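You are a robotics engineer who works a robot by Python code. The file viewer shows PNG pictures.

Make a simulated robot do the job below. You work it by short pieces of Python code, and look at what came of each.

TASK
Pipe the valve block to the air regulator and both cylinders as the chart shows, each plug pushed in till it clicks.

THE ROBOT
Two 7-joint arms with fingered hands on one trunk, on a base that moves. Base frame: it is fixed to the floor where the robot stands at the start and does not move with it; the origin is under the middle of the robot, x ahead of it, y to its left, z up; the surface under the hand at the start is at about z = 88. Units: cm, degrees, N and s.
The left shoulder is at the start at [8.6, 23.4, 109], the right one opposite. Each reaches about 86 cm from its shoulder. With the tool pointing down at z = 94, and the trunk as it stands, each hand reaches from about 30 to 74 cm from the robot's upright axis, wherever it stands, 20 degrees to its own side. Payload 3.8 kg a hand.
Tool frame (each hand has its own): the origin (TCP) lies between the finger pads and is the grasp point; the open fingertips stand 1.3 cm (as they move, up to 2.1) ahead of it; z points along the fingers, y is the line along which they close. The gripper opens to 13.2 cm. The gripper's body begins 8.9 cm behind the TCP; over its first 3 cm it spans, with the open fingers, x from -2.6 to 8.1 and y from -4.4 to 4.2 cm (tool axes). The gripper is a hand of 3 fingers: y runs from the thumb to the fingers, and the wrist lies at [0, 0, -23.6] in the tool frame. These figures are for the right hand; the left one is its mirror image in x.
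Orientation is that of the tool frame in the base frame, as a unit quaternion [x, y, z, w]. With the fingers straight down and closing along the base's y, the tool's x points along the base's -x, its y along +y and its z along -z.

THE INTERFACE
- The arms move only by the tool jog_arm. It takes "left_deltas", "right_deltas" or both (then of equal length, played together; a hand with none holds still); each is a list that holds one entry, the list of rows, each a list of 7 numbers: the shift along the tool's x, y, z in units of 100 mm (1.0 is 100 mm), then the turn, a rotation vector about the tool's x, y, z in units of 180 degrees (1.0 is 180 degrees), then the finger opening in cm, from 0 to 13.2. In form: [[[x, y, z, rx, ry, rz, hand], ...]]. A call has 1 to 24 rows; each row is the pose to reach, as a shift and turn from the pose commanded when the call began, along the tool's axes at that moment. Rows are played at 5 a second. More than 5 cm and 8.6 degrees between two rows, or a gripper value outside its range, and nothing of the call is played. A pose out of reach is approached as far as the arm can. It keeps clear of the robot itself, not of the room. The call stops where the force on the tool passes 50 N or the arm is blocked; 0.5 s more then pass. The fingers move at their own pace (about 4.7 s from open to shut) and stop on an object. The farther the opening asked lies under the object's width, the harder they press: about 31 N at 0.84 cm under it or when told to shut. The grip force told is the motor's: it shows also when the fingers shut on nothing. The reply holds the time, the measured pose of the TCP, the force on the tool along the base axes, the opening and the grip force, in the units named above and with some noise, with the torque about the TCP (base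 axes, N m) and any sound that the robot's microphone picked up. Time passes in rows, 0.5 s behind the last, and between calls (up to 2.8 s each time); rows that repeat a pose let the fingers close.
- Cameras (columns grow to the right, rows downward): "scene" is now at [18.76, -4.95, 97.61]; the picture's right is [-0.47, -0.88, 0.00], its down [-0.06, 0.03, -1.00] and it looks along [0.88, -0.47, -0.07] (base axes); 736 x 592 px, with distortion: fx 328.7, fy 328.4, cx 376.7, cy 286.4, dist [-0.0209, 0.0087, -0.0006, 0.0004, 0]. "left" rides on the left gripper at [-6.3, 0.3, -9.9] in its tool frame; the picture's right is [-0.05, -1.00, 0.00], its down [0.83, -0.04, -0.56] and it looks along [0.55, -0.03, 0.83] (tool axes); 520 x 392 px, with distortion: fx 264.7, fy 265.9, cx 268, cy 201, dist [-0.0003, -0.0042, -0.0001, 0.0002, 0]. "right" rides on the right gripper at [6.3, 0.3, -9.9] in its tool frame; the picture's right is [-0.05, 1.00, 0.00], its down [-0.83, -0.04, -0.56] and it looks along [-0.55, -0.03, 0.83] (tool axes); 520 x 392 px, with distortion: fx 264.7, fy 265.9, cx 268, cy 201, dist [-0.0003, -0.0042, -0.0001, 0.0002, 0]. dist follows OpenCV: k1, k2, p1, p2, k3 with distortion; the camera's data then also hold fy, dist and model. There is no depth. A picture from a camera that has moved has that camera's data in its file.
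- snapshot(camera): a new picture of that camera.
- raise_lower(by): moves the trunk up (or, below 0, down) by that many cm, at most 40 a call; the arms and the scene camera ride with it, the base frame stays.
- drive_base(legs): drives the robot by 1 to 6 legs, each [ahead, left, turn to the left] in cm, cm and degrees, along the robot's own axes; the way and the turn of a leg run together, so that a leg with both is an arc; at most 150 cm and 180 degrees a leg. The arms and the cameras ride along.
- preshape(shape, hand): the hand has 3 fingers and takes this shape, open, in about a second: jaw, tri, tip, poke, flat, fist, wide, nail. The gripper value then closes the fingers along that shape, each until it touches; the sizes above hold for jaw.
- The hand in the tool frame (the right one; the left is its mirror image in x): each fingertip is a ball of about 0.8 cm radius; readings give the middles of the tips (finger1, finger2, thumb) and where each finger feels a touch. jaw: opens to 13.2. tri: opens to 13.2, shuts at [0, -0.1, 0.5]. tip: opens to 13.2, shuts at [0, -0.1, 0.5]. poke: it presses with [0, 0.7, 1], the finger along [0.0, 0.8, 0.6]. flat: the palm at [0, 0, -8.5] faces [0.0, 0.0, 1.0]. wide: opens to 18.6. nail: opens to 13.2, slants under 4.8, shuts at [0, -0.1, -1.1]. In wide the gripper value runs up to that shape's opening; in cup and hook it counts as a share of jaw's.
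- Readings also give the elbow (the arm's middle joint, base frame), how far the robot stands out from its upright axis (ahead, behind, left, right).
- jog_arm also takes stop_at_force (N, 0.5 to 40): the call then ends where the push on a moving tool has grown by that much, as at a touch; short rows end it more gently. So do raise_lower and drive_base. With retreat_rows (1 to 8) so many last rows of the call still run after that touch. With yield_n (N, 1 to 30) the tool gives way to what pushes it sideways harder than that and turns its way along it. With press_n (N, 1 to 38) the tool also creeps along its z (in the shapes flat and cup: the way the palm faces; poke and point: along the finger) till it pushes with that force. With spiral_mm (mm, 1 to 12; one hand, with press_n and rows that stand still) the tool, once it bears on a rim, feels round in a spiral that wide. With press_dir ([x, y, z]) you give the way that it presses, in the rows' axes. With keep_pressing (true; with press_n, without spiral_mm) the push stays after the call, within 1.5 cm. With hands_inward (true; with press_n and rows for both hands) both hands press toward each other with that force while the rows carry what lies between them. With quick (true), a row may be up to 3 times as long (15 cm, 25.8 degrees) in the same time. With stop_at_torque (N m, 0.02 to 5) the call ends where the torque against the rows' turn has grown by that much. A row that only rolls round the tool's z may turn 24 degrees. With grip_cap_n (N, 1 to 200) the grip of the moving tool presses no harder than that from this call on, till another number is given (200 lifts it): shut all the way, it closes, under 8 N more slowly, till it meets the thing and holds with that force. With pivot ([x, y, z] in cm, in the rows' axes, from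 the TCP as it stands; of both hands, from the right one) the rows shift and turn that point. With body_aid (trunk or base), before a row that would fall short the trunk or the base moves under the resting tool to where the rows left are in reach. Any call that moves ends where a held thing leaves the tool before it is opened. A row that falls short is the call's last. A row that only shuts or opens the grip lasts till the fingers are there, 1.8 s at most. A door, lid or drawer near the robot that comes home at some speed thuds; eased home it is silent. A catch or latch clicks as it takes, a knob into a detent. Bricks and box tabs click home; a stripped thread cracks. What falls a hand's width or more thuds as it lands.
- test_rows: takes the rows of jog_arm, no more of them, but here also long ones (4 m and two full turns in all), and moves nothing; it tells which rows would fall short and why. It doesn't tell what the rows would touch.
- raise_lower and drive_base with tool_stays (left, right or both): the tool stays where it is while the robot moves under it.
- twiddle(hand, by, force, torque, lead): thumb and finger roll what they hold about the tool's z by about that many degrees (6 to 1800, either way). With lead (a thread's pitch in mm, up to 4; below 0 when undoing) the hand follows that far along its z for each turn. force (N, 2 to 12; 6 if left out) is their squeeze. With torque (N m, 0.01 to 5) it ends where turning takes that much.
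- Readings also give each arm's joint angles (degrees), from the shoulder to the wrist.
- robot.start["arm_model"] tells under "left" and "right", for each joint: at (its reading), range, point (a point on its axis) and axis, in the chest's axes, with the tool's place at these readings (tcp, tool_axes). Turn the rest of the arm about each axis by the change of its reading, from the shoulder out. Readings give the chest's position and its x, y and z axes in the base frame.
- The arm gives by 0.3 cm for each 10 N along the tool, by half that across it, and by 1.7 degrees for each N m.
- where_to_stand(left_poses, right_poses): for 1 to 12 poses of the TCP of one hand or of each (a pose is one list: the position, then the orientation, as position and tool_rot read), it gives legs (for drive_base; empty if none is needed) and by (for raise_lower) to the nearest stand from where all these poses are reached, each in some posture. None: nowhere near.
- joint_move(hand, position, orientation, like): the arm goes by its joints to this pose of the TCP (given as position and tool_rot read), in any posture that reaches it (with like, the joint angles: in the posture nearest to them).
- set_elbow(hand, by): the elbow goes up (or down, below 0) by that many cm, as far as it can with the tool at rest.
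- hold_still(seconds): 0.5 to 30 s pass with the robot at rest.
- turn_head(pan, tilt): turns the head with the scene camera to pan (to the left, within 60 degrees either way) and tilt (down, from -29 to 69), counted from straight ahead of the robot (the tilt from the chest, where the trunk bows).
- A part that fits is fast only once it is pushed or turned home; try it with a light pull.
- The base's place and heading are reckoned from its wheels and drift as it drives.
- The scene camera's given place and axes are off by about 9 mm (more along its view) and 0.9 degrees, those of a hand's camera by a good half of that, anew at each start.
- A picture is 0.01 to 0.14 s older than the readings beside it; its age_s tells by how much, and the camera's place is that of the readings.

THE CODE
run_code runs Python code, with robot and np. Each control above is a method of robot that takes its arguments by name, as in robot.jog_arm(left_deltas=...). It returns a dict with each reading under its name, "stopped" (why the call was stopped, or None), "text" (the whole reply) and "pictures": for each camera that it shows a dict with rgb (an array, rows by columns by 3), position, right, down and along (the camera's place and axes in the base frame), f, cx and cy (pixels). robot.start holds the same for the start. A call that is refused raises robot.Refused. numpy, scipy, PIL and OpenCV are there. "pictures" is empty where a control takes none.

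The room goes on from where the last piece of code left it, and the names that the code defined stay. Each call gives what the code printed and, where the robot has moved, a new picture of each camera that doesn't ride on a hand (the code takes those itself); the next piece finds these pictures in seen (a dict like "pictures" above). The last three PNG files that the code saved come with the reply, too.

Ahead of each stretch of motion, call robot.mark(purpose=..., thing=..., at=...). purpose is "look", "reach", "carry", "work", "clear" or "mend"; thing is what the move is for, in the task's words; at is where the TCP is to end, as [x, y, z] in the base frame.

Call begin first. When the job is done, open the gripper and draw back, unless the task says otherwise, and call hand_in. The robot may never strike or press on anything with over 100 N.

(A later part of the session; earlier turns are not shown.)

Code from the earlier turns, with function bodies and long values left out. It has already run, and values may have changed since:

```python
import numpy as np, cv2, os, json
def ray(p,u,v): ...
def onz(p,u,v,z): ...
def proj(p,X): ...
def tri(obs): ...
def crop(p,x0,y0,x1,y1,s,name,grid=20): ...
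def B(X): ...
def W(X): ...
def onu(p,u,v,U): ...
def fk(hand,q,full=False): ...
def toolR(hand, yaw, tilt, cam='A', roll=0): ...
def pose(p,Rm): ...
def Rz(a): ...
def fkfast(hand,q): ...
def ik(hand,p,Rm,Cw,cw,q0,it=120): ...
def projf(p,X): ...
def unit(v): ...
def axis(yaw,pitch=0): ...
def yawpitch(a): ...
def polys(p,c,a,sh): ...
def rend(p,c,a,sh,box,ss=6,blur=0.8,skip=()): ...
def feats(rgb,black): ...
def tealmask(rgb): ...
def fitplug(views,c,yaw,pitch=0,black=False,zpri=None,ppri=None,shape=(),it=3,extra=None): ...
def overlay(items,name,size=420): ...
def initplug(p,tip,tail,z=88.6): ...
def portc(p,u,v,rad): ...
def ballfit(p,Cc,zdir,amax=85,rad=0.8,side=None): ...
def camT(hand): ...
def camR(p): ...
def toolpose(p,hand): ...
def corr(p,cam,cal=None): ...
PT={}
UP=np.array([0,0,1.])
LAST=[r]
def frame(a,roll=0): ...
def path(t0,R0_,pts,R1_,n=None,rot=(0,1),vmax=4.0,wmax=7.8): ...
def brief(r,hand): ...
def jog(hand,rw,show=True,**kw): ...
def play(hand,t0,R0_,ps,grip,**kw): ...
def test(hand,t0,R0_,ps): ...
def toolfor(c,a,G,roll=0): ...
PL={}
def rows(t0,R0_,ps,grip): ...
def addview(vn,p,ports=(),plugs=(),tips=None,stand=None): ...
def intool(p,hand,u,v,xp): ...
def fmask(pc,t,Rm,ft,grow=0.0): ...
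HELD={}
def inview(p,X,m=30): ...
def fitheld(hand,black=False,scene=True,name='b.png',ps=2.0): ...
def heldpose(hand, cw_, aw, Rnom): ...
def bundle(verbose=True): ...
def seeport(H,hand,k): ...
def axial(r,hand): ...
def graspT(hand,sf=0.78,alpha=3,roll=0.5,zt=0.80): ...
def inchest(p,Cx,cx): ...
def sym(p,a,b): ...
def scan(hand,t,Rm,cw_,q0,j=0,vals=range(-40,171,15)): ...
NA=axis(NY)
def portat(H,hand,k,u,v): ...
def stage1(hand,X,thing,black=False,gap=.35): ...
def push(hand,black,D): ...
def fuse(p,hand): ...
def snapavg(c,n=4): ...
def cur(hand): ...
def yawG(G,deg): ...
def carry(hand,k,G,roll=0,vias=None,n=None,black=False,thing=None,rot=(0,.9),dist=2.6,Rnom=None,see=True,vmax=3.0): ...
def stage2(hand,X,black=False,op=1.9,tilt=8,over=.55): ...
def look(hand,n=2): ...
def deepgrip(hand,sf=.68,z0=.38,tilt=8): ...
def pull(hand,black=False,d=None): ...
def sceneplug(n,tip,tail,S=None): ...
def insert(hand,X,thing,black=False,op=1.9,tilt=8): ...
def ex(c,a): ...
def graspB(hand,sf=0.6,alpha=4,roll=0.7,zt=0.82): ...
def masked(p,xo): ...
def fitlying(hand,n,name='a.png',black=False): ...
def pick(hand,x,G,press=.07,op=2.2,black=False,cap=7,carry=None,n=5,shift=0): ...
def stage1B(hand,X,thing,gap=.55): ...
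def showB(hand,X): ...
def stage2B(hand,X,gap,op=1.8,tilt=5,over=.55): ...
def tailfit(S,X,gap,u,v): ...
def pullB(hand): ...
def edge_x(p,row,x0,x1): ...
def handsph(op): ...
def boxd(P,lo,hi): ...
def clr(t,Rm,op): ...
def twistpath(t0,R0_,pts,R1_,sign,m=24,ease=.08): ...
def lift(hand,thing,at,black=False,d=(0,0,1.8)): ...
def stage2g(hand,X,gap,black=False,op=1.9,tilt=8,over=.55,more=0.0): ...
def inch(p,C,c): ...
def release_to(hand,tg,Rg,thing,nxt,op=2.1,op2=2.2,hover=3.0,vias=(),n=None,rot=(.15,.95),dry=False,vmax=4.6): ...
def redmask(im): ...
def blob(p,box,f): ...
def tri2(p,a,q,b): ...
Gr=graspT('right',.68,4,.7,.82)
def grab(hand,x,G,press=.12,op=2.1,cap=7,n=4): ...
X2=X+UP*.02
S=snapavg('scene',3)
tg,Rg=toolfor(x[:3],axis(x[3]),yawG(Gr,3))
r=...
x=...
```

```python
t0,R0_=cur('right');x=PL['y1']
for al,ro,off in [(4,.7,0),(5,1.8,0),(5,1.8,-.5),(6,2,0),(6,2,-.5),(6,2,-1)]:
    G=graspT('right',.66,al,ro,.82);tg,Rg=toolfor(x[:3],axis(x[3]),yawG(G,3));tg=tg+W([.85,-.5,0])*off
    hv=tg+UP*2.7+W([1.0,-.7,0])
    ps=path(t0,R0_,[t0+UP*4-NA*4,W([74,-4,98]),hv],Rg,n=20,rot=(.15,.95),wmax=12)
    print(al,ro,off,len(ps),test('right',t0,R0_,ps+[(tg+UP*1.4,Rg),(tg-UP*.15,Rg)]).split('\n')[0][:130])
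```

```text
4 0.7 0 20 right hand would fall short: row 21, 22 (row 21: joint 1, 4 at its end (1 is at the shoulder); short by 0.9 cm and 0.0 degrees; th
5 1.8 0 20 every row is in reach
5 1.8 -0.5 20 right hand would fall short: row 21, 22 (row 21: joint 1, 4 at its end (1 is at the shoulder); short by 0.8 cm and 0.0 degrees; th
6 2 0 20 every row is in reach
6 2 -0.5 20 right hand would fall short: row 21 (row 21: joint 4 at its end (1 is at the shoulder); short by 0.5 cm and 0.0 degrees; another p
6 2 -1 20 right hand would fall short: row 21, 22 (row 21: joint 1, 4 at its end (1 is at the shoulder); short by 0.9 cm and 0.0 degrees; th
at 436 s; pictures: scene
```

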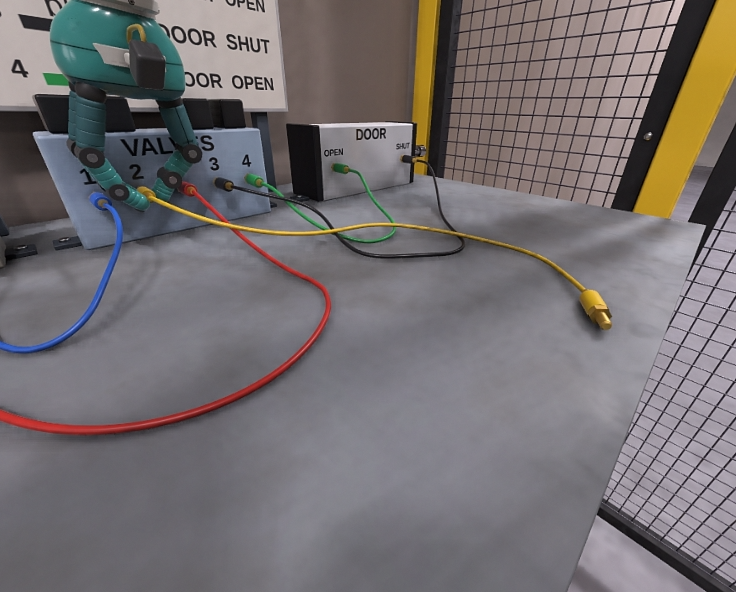

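```python
hand='right';t0,R0_=cur(hand);t0c=t0-NA*.043*axial(LAST[0],hand)[0];zz=-R0_[:,2];zz=unit(zz-NA*(zz@NA))
v1=t0+zz*1.9-NA*.4;v2=t0+zz*2.4-NA*2.2
ps=path(t0,R0_,[v1,v2],R0_,n=4)
robot.mark(purpose="clear",thing="yellow hose's plug in VALVES 2",at=(v2+UP*3.7).tolist())
r=play(hand,t0c,R0_,[(t0c,R0_)]+ps,1.8)
tg,Rg=toolfor(x[:3],axis(x[3]),yawG(Gr,3))
if not r['stopped'] and r['right_finger_gap']>1.5:
    r=robot.raise_lower(by=3.7);LAST[0]=r;brief(r,'right');print(r['trunk travel left (down, up)'],r['left_position'])
    Cw=np.array(r['chest axes']).T;cw=np.array(r['chest position'])
    t0,R0_=cur(hand);print(B(t0))
    ps=path(t0,R0_,[W([86,5,99.5]),W([72,-4,97.5]),tg+UP*2.7],Rg,n=18,rot=(.08,.97),vmax=4.6);tx=test(hand,t0,R0_,ps+[(tg,Rg)]);print(len(ps),tx.split('\n')[0])
    if 'fall short' not in tx:
        robot.mark(purpose="reach",thing="yellow hose's second plug",at=tg.tolist())
        r=play(hand,t0,R0_,ps,2.2);x=fitlying('right','y1')
```

```text
time: 437.8 | right_wrist_force: [-0.2, -0.2, 0.2] | right_moment: [0.01, -0.02, 0.02] | right_finger_gap: 1.88 | right_grasp_force: 0.0 | right_fingertips: [[1.19, 1.61, 0.56], [-1.2, 1.71, 0.53], [0.03, -1.78, 0.37]] | right_joint angles: [97.4, 57.1, -69.4, 90.0, -91.4, 82.5, 142.4] | right_elbow: [60.12, -41.08, 117.81] | right joints allow a turn about the tool's z of: [30.0, -310.0] | stops so far: 1
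tcp(bench) [94.898 10.283 95.717]
time: 438.9 | right_wrist_force: [0.0, -0.3, -0.3] | right_moment: [-0.03, 0.0, -0.01] | right_finger_gap: 1.88 | right_grasp_force: 0.1 | right_fingertips: [[1.19, 1.61, 0.56], [-1.2, 1.71, 0.53], [0.03, -1.78, 0.37]] | right_joint angles: [86.2, 48.6, -63.8, 79.9, -95.1, 86.4, 136.6] | right_elbow: [59.27, -38.06, 119.55] | stops so far: 1
[-48.1, 0.0] [90.03, 24.49, 107.9]
[94.97  10.284 99.226]
21 every row is in reach
time: 443.6 | right_wrist_force: [0.4, -0.4, 0.8] | right_moment: [-0.01, 0.04, -0.02] | right_finger_gap: 2.27 | right_grasp_force: 0.0 | right_fingertips: [[1.22, 1.95, 0.44], [-1.22, 1.76, 0.46], [0.05, -2.04, 0.35]] | right_joint angles: [30.7, 113.8, -40.7, 144.8, -85.1, 61.0, 14.4] | right_elbow: [27.22, -42.13, 130.25] | right joints allow a turn about the tool's z of: [150.0, -180.0] | stops so far: 1
tcp(bench) [59.6   -8.486 92.078]
y1 [58.862 -6.831 88.64 ] [120.615   0.026] moved [0.124 0.039 0.001] -0.2
at 444 s; pictures: scene, a.png, b.png
```

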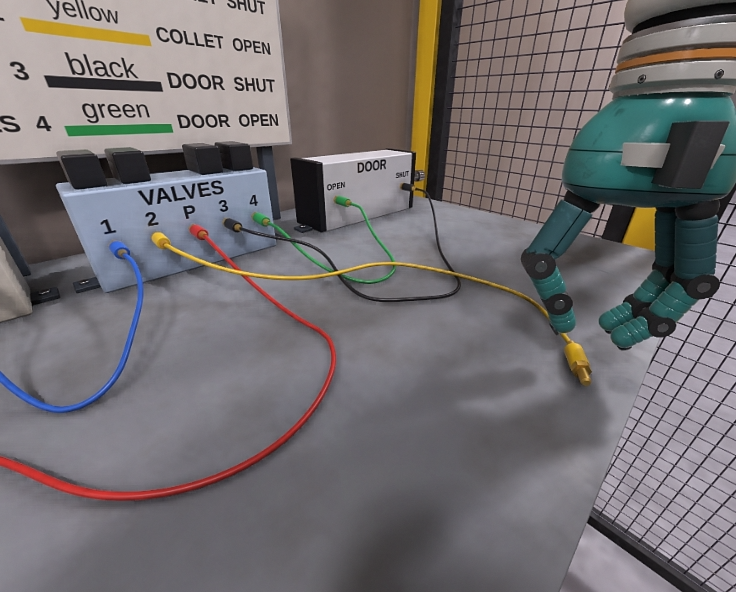

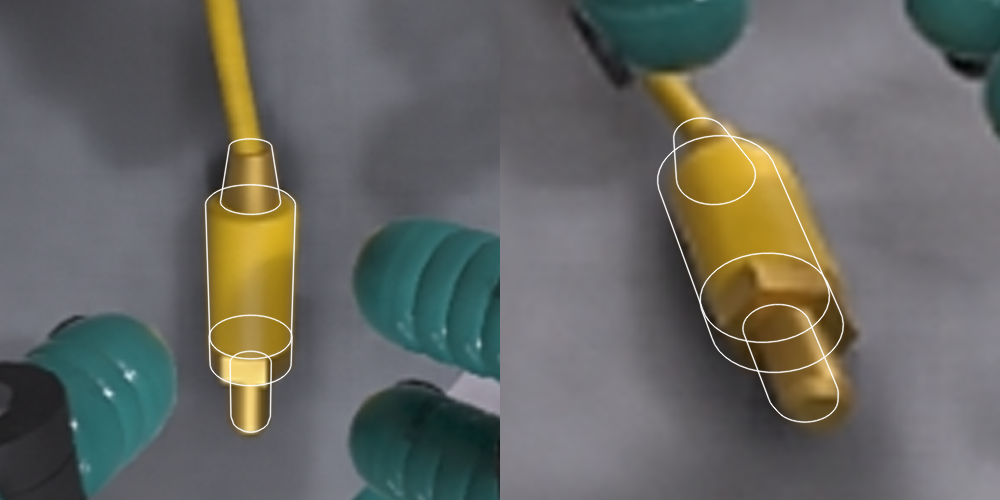

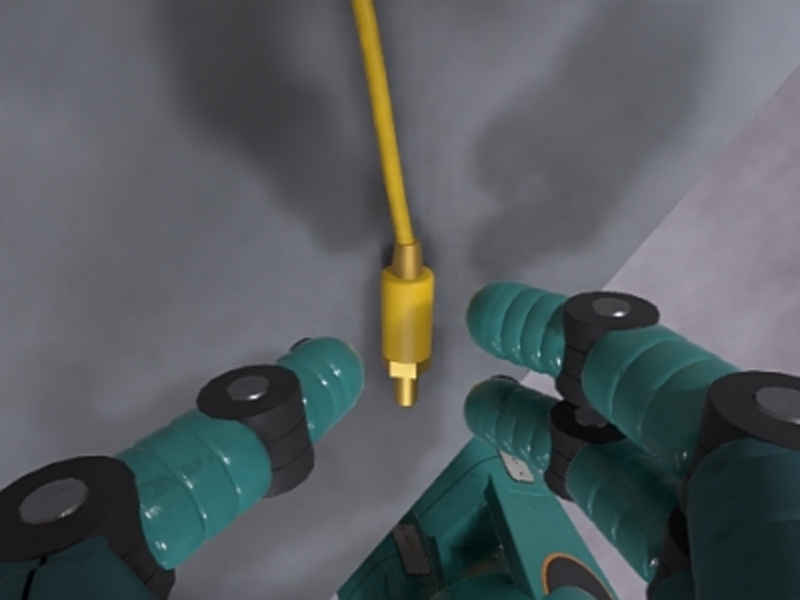

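```python
ti,Ri=toolfor(PT['CO'],NA,Gr,12)
tg,Rg=toolfor(x[:3],axis(x[3]),yawG(Gr,3));t0,R0_=cur('right')
tx=test('right',t0,R0_,[(tg+UP*1.4,Rg),(tg-UP*.12,Rg),(tg+W([.8,0,2]),Rg)]);print(tx.split('\n')[0])
if 'fall short' not in tx:
    ok=grab('right',x,yawG(Gr,3),press=.12,op=2.2,n=5)
    if ok: r=lift('right',"yellow hose's second plug to COLLET OPEN",ti,False,(.8,0,2.0))
    else: crop(snapavg('right',2),170,70,370,240,4,'a.png')
```

```text
every row is in reach
aim [59.797 -8.488 89.339]
time: 446.3 | right_wrist_force: [-1.2, 0.5, 0.3] | right_mean force: [-0.39, -0.09, 1.19] | right_moment: [0.02, 0.0, 0.0] | right_finger_gap: 0.86 | right_grasp_force: 6.5 | right_fingertips: [[1.14, 1.32, 0.56], [-1.18, 1.29, 0.48], [0.03, -1.06, 0.36]] | right_touch: [[0.92, 0.68, 0.61], [-1.11, 0.65, 0.75], [-0.08, -0.53, 0.67]] | right_joint angles: [28.4, 108.5, -42.4, 143.3, -91.8, 61.7, 17.0] | right_elbow: [27.84, -43.46, 126.99] | right joints allow a turn about the tool's z of: [150.0, -180.0] | stops so far: 1
tcp(bench) [59.963 -8.487 89.417]
span 2.365 [-0.323 -0.236  1.19 ]
time: 447.9 | right_wrist_force: [-0.2, 0.2, -0.1] | right_moment: [-0.04, -0.03, 0.02] | right_finger_gap: 0.86 | right_grasp_force: 6.8 | right_fingertips: [[1.21, 1.19, 0.48], [-1.2, 1.18, 0.46], [0.03, -1.06, 0.36]] | right_touch: [[0.91, 0.62, 0.78], [-1.09, 0.68, 0.63], [-0.12, -0.46, 0.61]] | right_joint angles: [30.6, 110.0, -40.4, 142.9, -87.0, 63.3, 15.2] | right_elbow: [27.86, -42.9, 128.16] | right joints allow a turn about the tool's z of: [150.0, -180.0] | stops so far: 1
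tcp(bench) [60.644 -8.489 91.38 ]
held: shoulder [59.585 -6.74  90.578] yaw,pitch [117.948   1.042] in tool [-1.983 -0.098  0.942] [-0.994 -0.101  0.05 ]
at 448 s; pictures: scene, b.png, a.png
```

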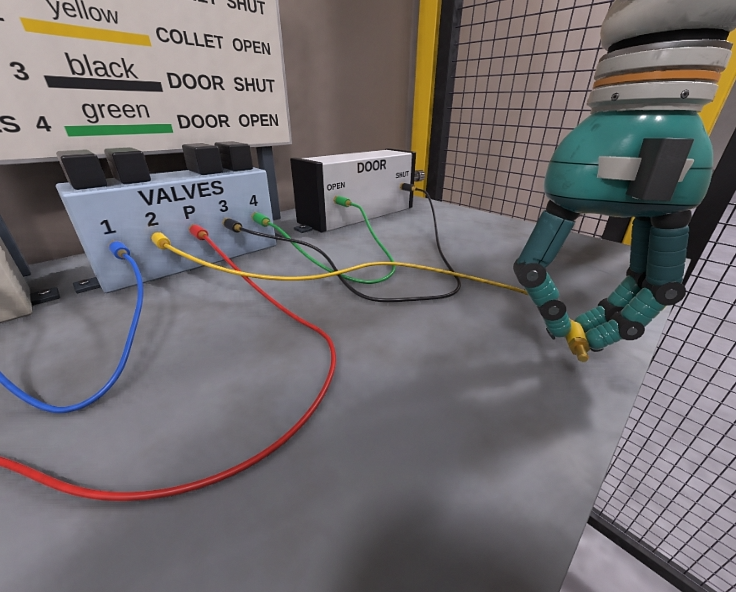

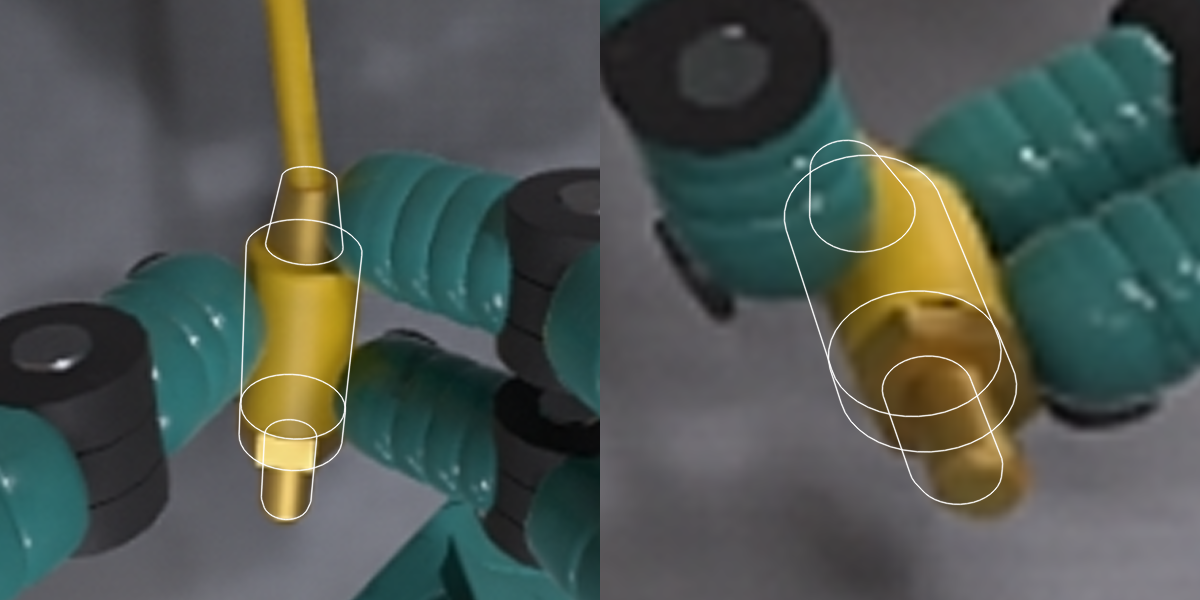

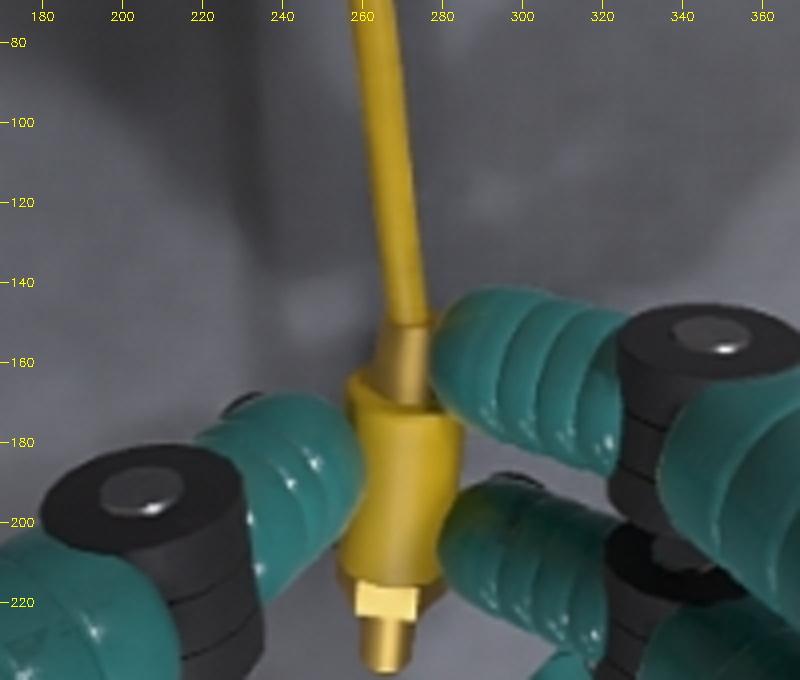

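```python
H,X=carry('right','CO',Gr,13,[(66.5,3,94.6),(72,19,95.6),(81,31,95.2),(89.5,33,94.2)],n=24,thing="yellow hose's second plug to COLLET OPEN",rot=(0,.9),vmax=3.3)
```

```text
24 every row is in reach
time: 453.2 | right_wrist_force: [0.0, 0.5, -0.4] | right_moment: [-0.01, 0.0, -0.02] | right_finger_gap: 0.86 | right_grasp_force: 6.8 | right_fingertips: [[1.21, 1.19, 0.48], [-1.2, 1.18, 0.46], [0.03, -1.06, 0.36]] | right_touch: [[0.94, 0.7, 0.68], [-1.11, 0.76, 0.66], [-0.13, -0.48, 0.59]] | right_joint angles: [86.6, 14.3, -54.2, 51.3, -104.0, 84.8, 134.2] | right_elbow: [68.6, -22.71, 113.6] | right joints allow a turn about the tool's z of: [40.0, -300.0] | stops so far: 1
tcp(bench) [94.526 32.518 93.513]
aim [94.463 32.595 93.792]
held: shoulder [96.584 32.819 92.71 ] yaw,pitch [ 0.213 -0.087] in tool [-2.02  -0.104  0.94 ] [-0.994 -0.097  0.046]
port CO px 266.6 254.3 r 6.4 seen at [99.071 32.847 92.963] off [-0.019 -0.055 -0.038]
at 453 s; pictures: scene, b.png, a.png
```

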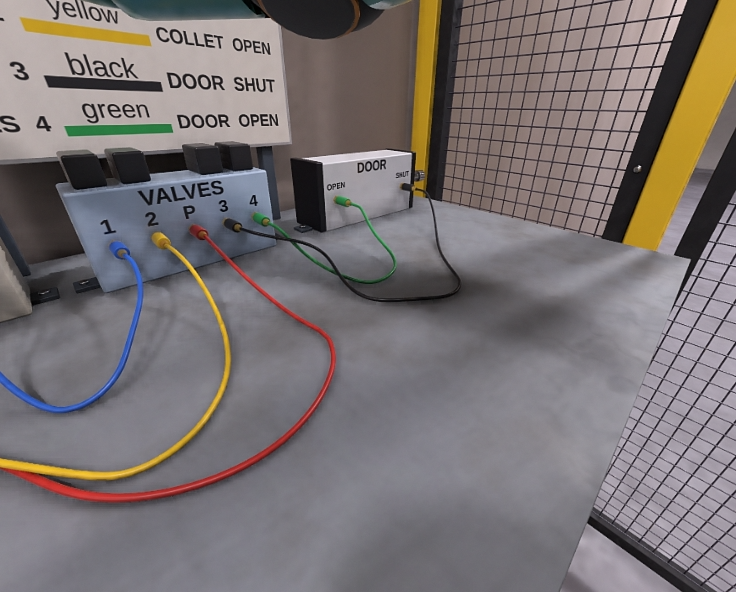

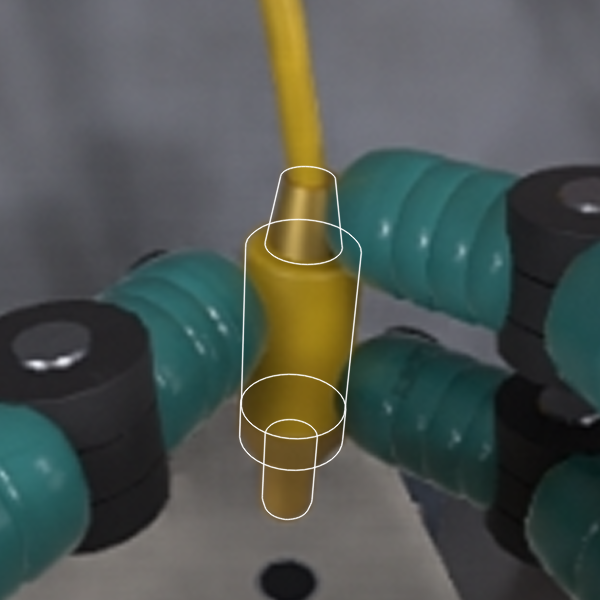

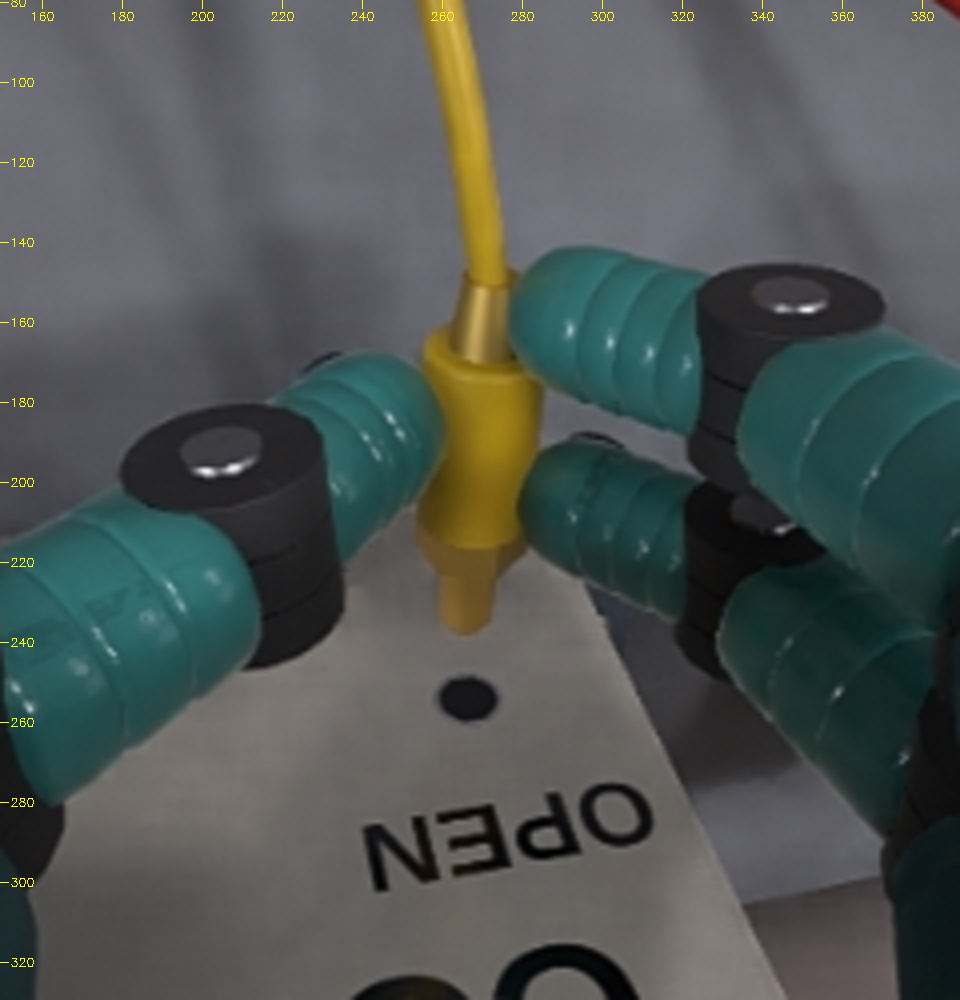

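```python
XC=X+UP*.03;hand='right'
t0,R0_=cur(hand);print(B(t0));t1,R1_=heldpose(hand,XC-NA*1.9,NA,R0_)
robot.mark(purpose="work",thing="yellow hose's second plug into COLLET OPEN",at=(t1+NA*1.9).tolist())
r=play(hand,t0,R0_,path(t0,R0_,[t1],R1_,n=3),0.0);print('aim',B(t1))
held0=HELD['right']
x,H,S=stage1('right',XC,"yellow hose's second plug into COLLET OPEN",gap=.38)
```

```text
[94.526 32.518 93.513]
time: 454.0 | right_wrist_force: [0.5, -0.7, 0.0] | right_moment: [0.0, 0.01, 0.01] | right_finger_gap: 0.86 | right_grasp_force: 7.1 | right_fingertips: [[1.21, 1.19, 0.48], [-1.2, 1.18, 0.46], [0.03, -1.06, 0.36]] | right_touch: [[0.92, 0.7, 0.57], [-1.08, 0.73, 0.75], [-0.03, -0.5, 0.65]] | right_joint angles: [87.4, 13.5, -54.1, 48.8, -103.8, 84.6, 133.3] | right_elbow: [68.75, -22.54, 114.23] | right joints allow a turn about the tool's z of: [40.0, -300.0] | stops so far: 1
tcp(bench) [95.054 32.566 93.695]
aim [95.111 32.552 93.793]
time: 456.4 | right_wrist_force: [1.0, -0.6, -0.1] | right_moment: [-0.02, -0.01, 0.04] | right_finger_gap: 0.03 | right_grasp_force: 0.0 | right_fingertips: [[1.22, 0.8, 0.5], [-1.32, 0.74, 0.43], [0.04, -0.6, 0.32]] | right_joint angles: [89.8, 11.0, -53.9, 40.7, -103.3, 83.5, 128.2] | right_elbow: [69.5, -20.65, 115.19] | right joints allow a turn about the tool's z of: [40.0, -300.0] | stops so far: 1 | stopped in row 9 (right hand): the held thing left the tool; the commanded pose is now the measured one
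tcp(bench) [96.7   32.546 93.982]
STOPPED stopped in row 9 (right hand): the held thing left the tool; the commanded pose is now the measured one
force [ 1.156 -0.158 -0.1  ]
held: shoulder [99.198 32.151 93.083] yaw,pitch [-5.546  0.046] in tool [-2.383 -0.834  0.911] [-0.981 -0.189  0.03 ]
gap to face -0.1263250958752314
at 456 s; pictures: scene, b.png, a.png
```

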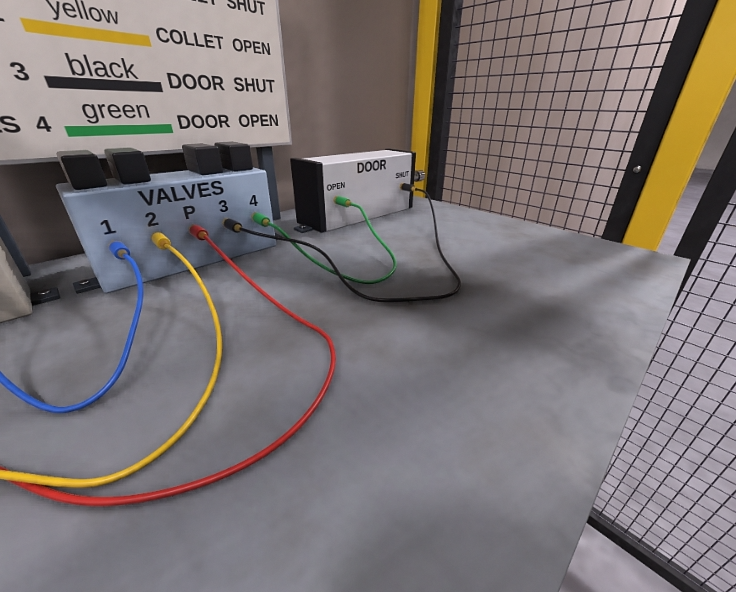

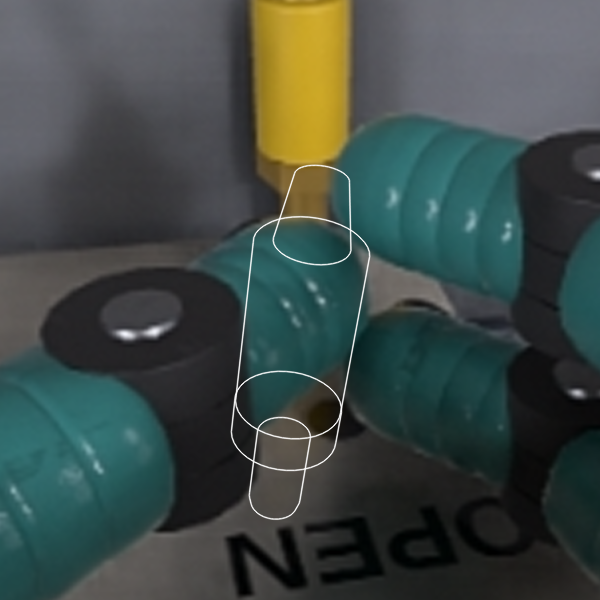

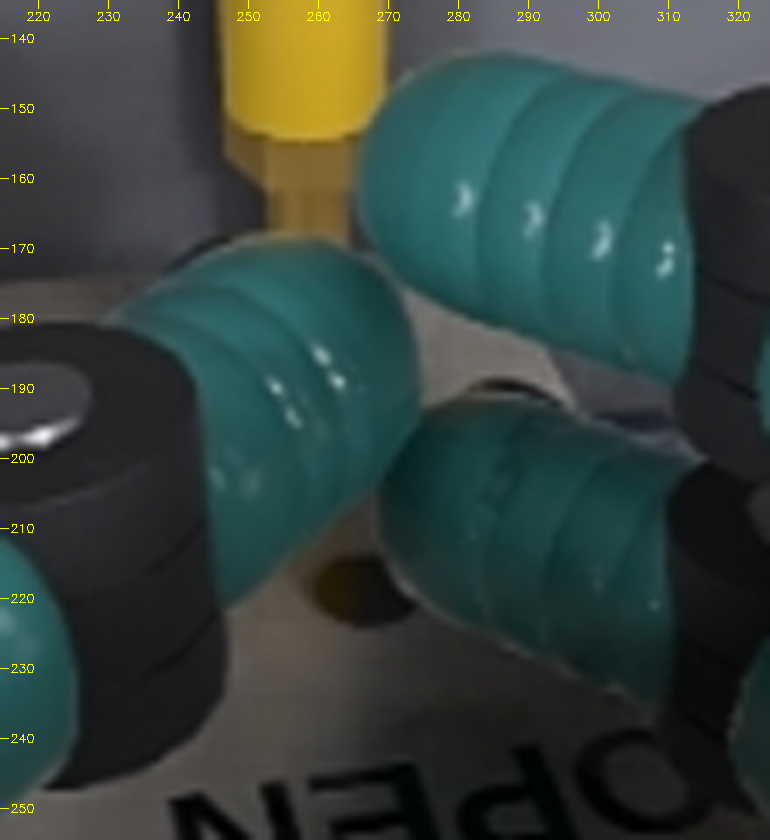

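```python
Hc,Sc,t,Rm,H,S=look('right',3);crop(H,0,0,520,392,2,'b.png',20)
c0=onz(Hc,258,155,88.64);print(B(c0))
xb=fitplug([Hc],c0,3,zpri=(88.64,.002),ppri=(0,.1),it=4);print(B(xb[:3]),xb[3:]);overlay([(Hc,xb)],'a.png',500)
Xn=portat(H,'right','CO',266.5,218.5)
t0,R0_=cur('right')
for al,ro in [(4,.7),(5,1.8),(6,2.5)]:
    tg,Rg=toolfor(xb[:3],axis(xb[3]),yawG(graspT('right',.66,al,ro,.82),3))
    print(al,ro,B(tg),test('right',t0,R0_,[(tg+UP*2.5,Rg),(tg-UP*.15,Rg)]).split('\n')[0])
```

```text
[97.752 33.306 88.64 ]
[97.871 33.335 88.64 ] [3.299 0.02 ]
port CO [99.099 32.853 92.995] off [ 0.009 -0.048 -0.006]
4 0.7 [95.99  33.266 89.459] every row is in reach
5 1.8 [95.984 33.25  89.458] every row is in reach
6 2.5 [95.977 33.24  89.457] every row is in reach
at 456 s; pictures: scene, b.png, a.png
```

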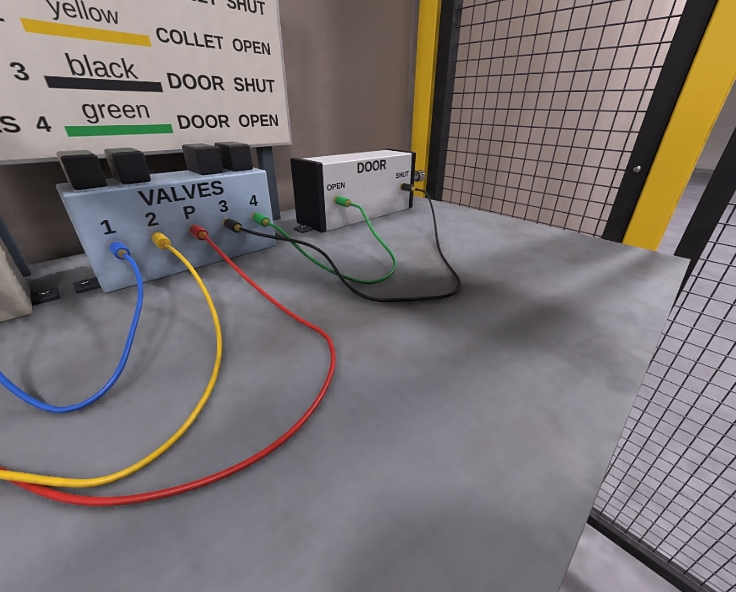

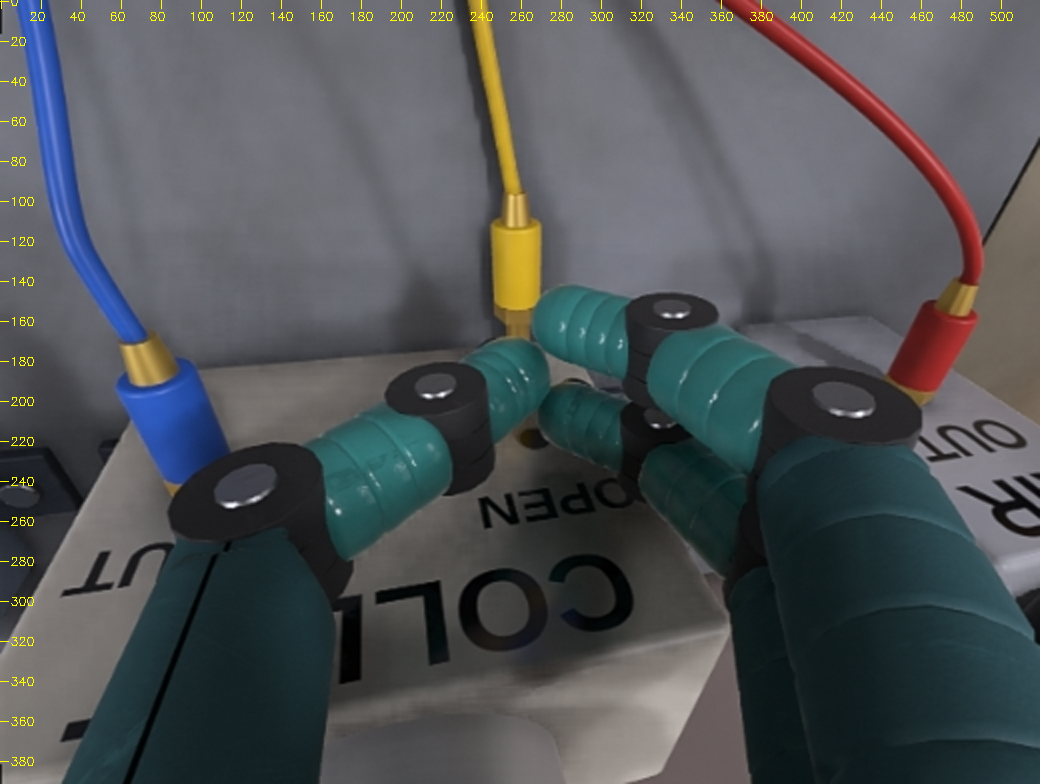

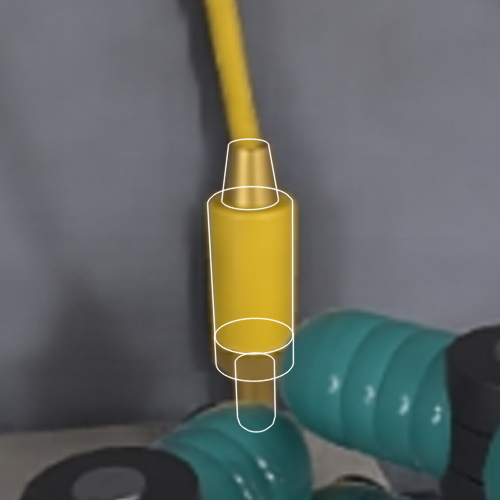

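```python
PL['y1']=xb;Gy=graspT('right',.66,4.5,1.2,.82)
tg,Rg=toolfor(xb[:3],axis(xb[3]),yawG(Gy,3));t0,R0_=cur('right')
robot.mark(purpose="mend",thing="yellow hose's fallen plug",at=tg.tolist())
r=play('right',t0,R0_,path(t0,R0_,[tg+UP*1.9],Rg,n=5),2.1)
x=fitlying('right','y1')
Hc,Sc,t,Rm,H,S=look('right',3);Xh=seeport(H,'right','CO');Hco=H
xc=fitplug([Hc],x[:3],x[3],ppri=(0,.1),it=3);print('free z',B(xc[:3]),xc[3:])
```

```text
time: 457.7 | right_wrist_force: [-0.2, -0.8, 0.6] | right_moment: [-0.05, -0.03, 0.0] | right_finger_gap: 2.1 | right_grasp_force: 0.1 | right_fingertips: [[1.22, 1.78, 0.54], [-1.21, 1.83, 0.49], [0.01, -1.88, 0.44]] | right_joint angles: [94.4, 1.3, -60.1, 27.4, -107.7, 85.1, 126.6] | right_elbow: [70.21, -14.93, 116.19] | right joints allow a turn about the tool's z of: [40.0, -300.0] | stops so far: 1
tcp(bench) [95.99  33.234 91.364]
y1 [97.882 33.424 88.641] [3.985 0.055] moved [0.011 0.089 0.   ] 0.7
port CO px 258.0 269.4 r 8.2 seen at [99.106 32.943 93.023] off [0.016 0.042 0.022]
free z [97.777 33.414 88.833] [4.059 0.039]
at 458 s; pictures: scene, a.png, b.png
```

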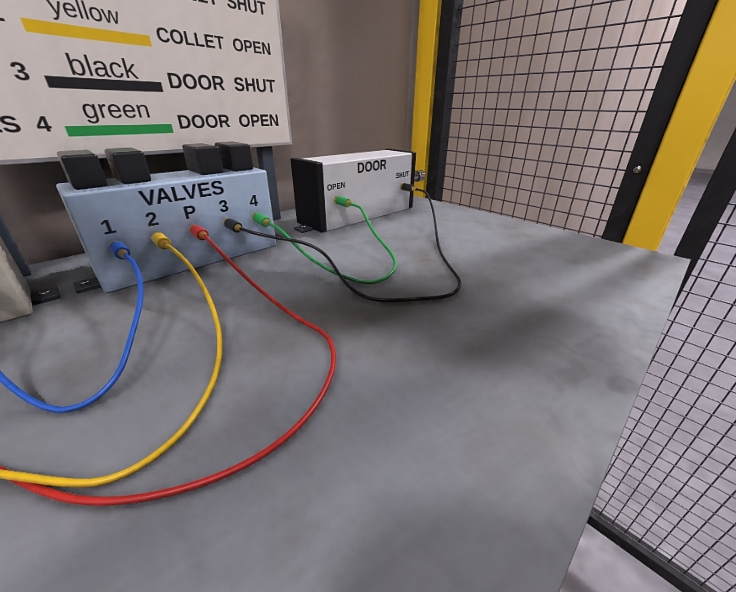

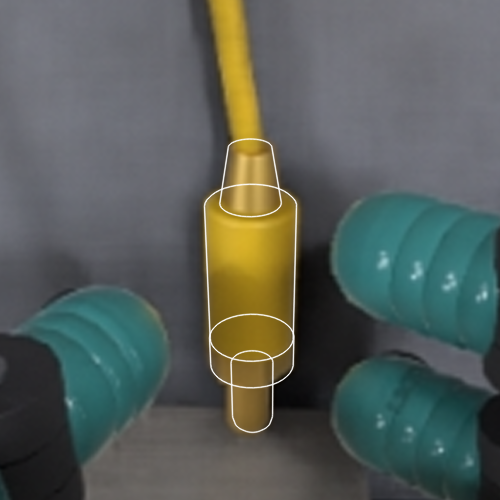

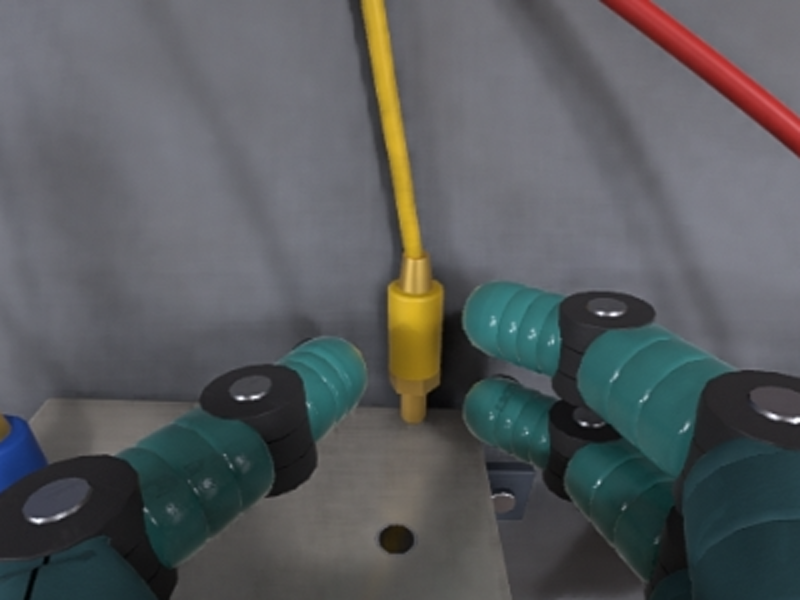

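```python
pc=corr(Hco,'right')
g=Hco['rgb'].astype(float);col=(g[195:212,236:258,0]-g[195:212,236:258,2]).mean(1);half=(col[:4].mean()+col[-4:].mean())/2;i=np.argmax(col>half);ye=195+i-1+(half-col[i-1])/(col[i]-col[i-1]);print(ye)
for u in (99.0,99.1,99.2):
    zs=[]
    for uv in [(246.5,ye),(258.0,269.4)]:
        o,d=ray(pc,*uv);o,d=B(o),B(d);zs.append((o+d*(u-o[0])/d[0])[2])
    print(u,np.round(zs,3),round(zs[1]-zs[0],3))
xs=x.copy();xs[:3]+=W([-.06,0,0])
ti,Ri=toolfor(PT['CO'],NA,Gy,8)
ok=grab('right',xs,yawG(Gy,3),press=.14,op=2.1,n=4)
if ok: r=lift('right',"yellow hose's second plug to COLLET OPEN",ti,False,(-1.0,-.1,1.7))
else: crop(snapavg('right',2),170,70,370,240,4,'a.png')
```

```text
202.50801282051282
99.0 [88.361 93.105] 4.744
99.1 [88.234 93.027] 4.793
99.2 [88.107 92.95 ] 4.843
aim [95.938 33.326 89.318]
time: 460.5 | right_wrist_force: [-0.7, 0.6, 2.7] | right_mean force: [0.07, 1.44, 3.7] | right_moment: [-0.02, 0.0, 0.02] | right_finger_gap: 0.73 | right_grasp_force: 6.8 | right_fingertips: [[1.13, 1.18, 0.5], [-1.25, 1.08, 0.54], [0.01, -1.19, 0.39]] | right_touch: [[0.95, 0.84, 0.84], [-1.11, 0.55, 0.72], [-0.08, -0.52, 0.62]] | right_joint angles: [93.1, 0.0, -61.1, 25.9, -108.2, 83.0, 125.1] | right_elbow: [70.3, -14.07, 115.07] | right joints allow a turn about the tool's z of: [50.0, -290.0] | stops so far: 1
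tcp(bench) [95.86  33.333 89.464]
span 2.32 [-0.503  1.351  3.7  ]
at 461 s; pictures: scene, a.png
```

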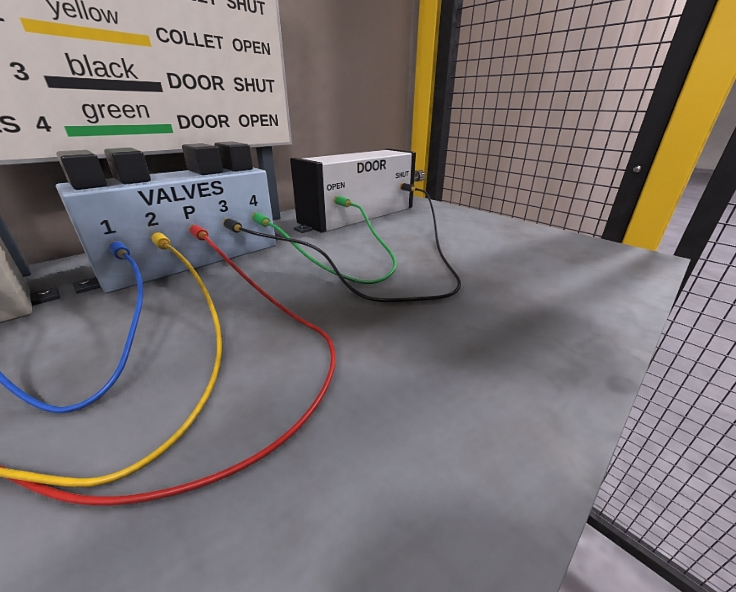

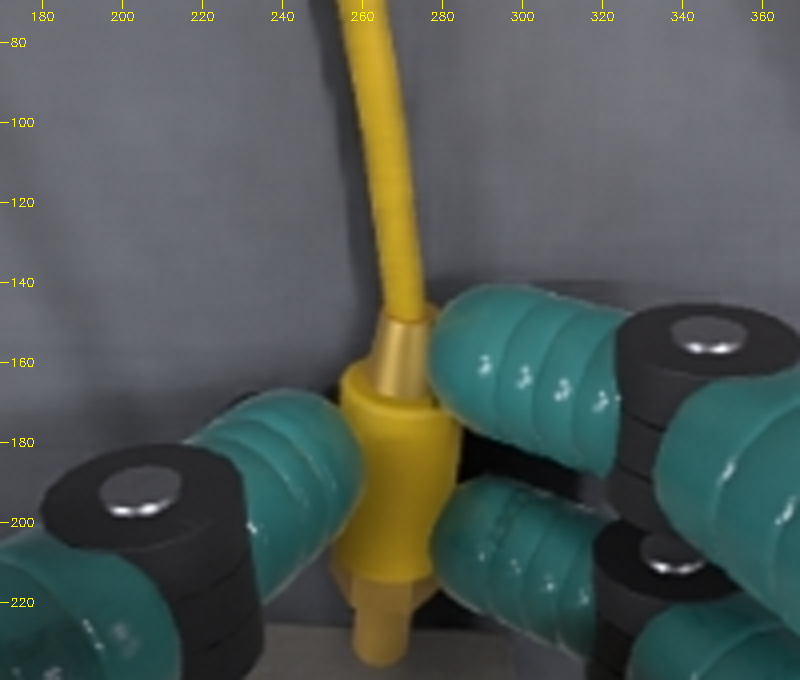

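```python
r=lift('right',"yellow hose's second plug to COLLET OPEN",ti,False,(-1.0,-.1,1.8))
if not r['stopped'] and r['right_grasp_force']>3 and HELD['right'][0][2]<1.2:
    PT['CO']=W([99.09,32.87,92.97])
    H,X=carry('right','CO',Gy,8,[(93.6,32.8,93.1),(93.8,32.7,93.8)],n=9,thing="yellow hose's second plug to COLLET OPEN",rot=(0,.7),dist=2.5)
```

```text
time: 461.7 | right_wrist_force: [-0.1, -0.4, 0.4] | right_moment: [0.03, -0.02, 0.01] | right_finger_gap: 0.72 | right_grasp_force: 6.6 | right_fingertips: [[1.13, 1.18, 0.5], [-1.25, 1.08, 0.54], [0.01, -1.19, 0.39]] | right_touch: [[0.91, 0.74, 0.69], [-1.05, 0.55, 0.7], [-0.1, -0.48, 0.55]] | right_joint angles: [92.2, 4.5, -61.2, 36.6, -108.3, 86.2, 130.8] | right_elbow: [70.08, -16.69, 115.45] | right joints allow a turn about the tool's z of: [40.0, -300.0] | stops so far: 1
tcp(bench) [94.902 33.21  91.122]
held: shoulder [96.891 33.292 90.292] yaw,pitch [0.508 0.296] in tool [-1.909 -0.188  0.985] [-0.99  -0.119  0.073]
9 every row is in reach
time: 464.1 | right_wrist_force: [-0.7, -0.1, 0.7] | right_moment: [-0.02, 0.0, 0.01] | right_finger_gap: 0.73 | right_grasp_force: 7.2 | right_fingertips: [[1.13, 1.18, 0.5], [-1.25, 1.08, 0.54], [0.01, -1.19, 0.39]] | right_touch: [[0.83, 0.77, 0.75], [-1.14, 0.47, 0.69], [-0.07, -0.44, 0.57]] | right_joint angles: [89.1, 12.6, -57.0, 49.6, -105.3, 85.8, 134.6] | right_elbow: [69.22, -21.75, 114.94] | right joints allow a turn about the tool's z of: [40.0, -300.0] | stops so far: 1
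tcp(bench) [94.691 32.699 93.832]
aim [94.605 32.687 93.793]
held: shoulder [96.687 32.844 92.989] yaw,pitch [-0.725 -0.241] in tool [-1.916 -0.224  0.998] [-0.989 -0.13   0.075]
port CO px 262.0 248.1 r 6.4 seen at [99.146 32.839 93.026] off [ 0.056 -0.031  0.056]
at 464 s; pictures: scene, b.png, a.png
```

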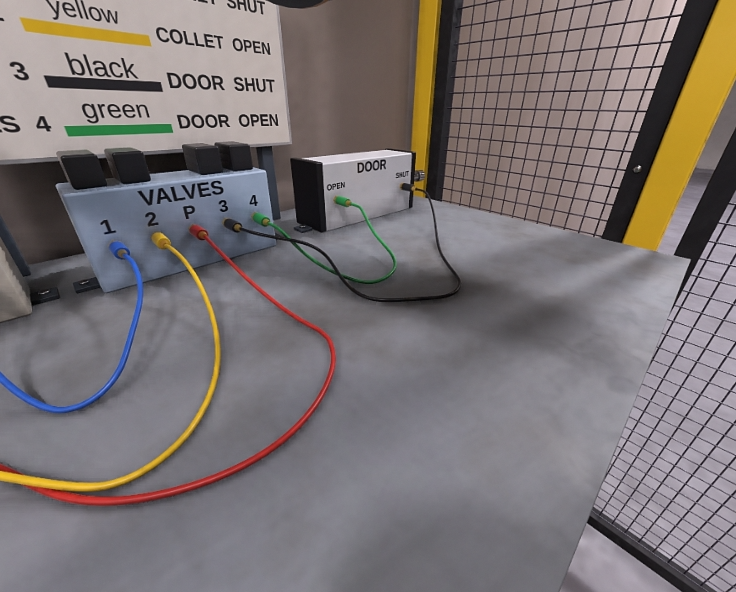

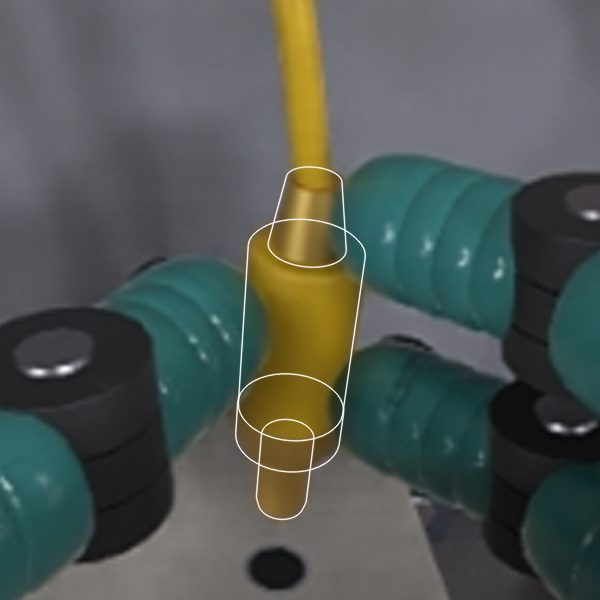

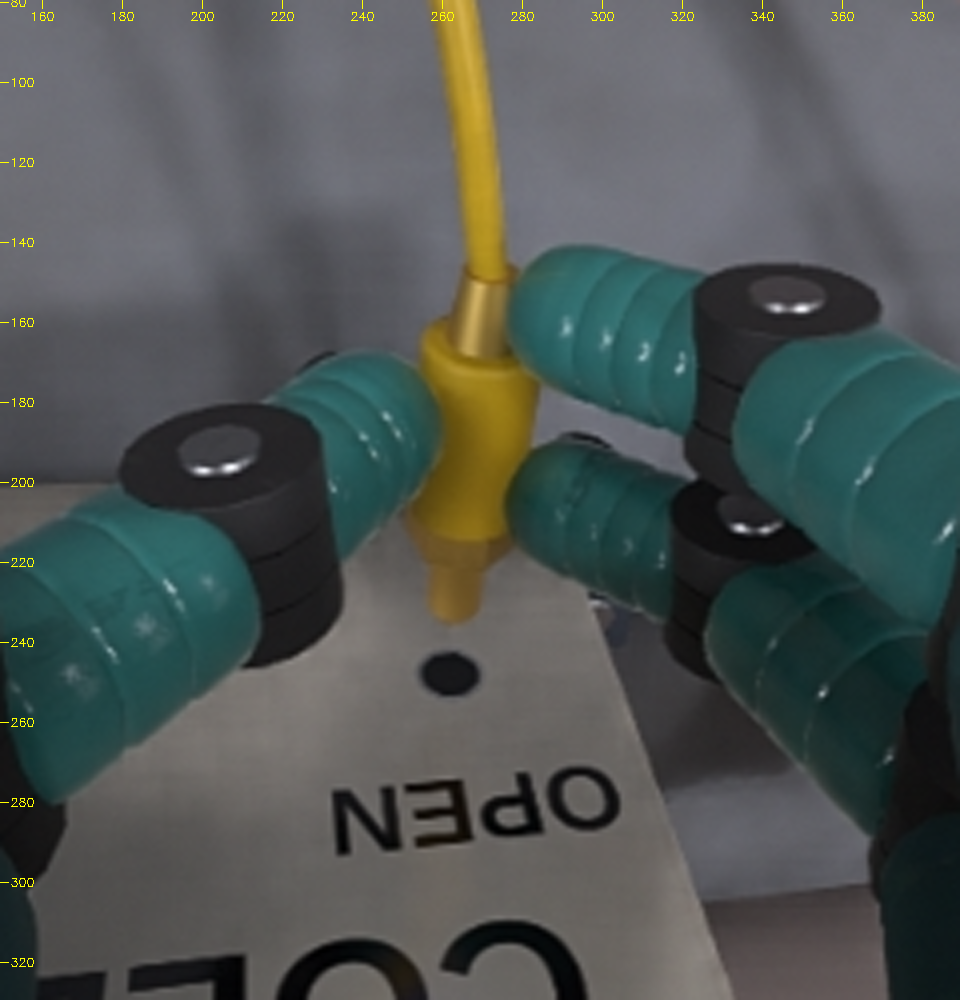

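```python
XC=X;hand='right';t0,R0_=cur(hand);held0=HELD[hand];D=2.05
robot.mark(purpose="work",thing="yellow hose's second plug into COLLET OPEN",at=(t0+NA*2.45).tolist())
r=play(hand,t0,R0_,[(t0+NA*D*f,R0_) for f in (.12,.3,.46,.6,.74,.88,1,1)],0.0,stop_at_force=7.5);print('force',axial(r,hand))
x,H,S=fitheld(hand,scene=False);crop(H,215,135,325,255,7,'a.png',10);print('gap to face',(XC-x[:3])@NA)
```

```text
time: 465.9 | right_wrist_force: [-3.6, 2.6, 0.0] | right_moment: [0.0, 0.03, 0.01] | right_finger_gap: 0.63 | right_grasp_force: 7.3 | right_fingertips: [[1.2, 1.21, 0.62], [-1.25, 1.08, 0.54], [0.01, -1.19, 0.39]] | right_touch: [[0.78, 0.71, 0.69], [-1.07, 0.45, 0.65], [-0.09, -0.49, 0.73]] | right_joint angles: [91.9, 8.9, -56.6, 38.1, -104.4, 84.3, 127.9] | right_elbow: [69.89, -19.01, 116.05] | right joints allow a turn about the tool's z of: [40.0, -300.0] | stops so far: 1
tcp(bench) [96.57  32.75  93.802]
force [-4.333  0.972  0.   ]
held: shoulder [98.489 32.922 92.896] yaw,pitch [-0.223 -1.783] in tool [-1.839 -0.207  1.052] [-0.987 -0.128  0.099]
gap to face 0.6566271394119109
at 466 s; pictures: scene, b.png, a.png
```

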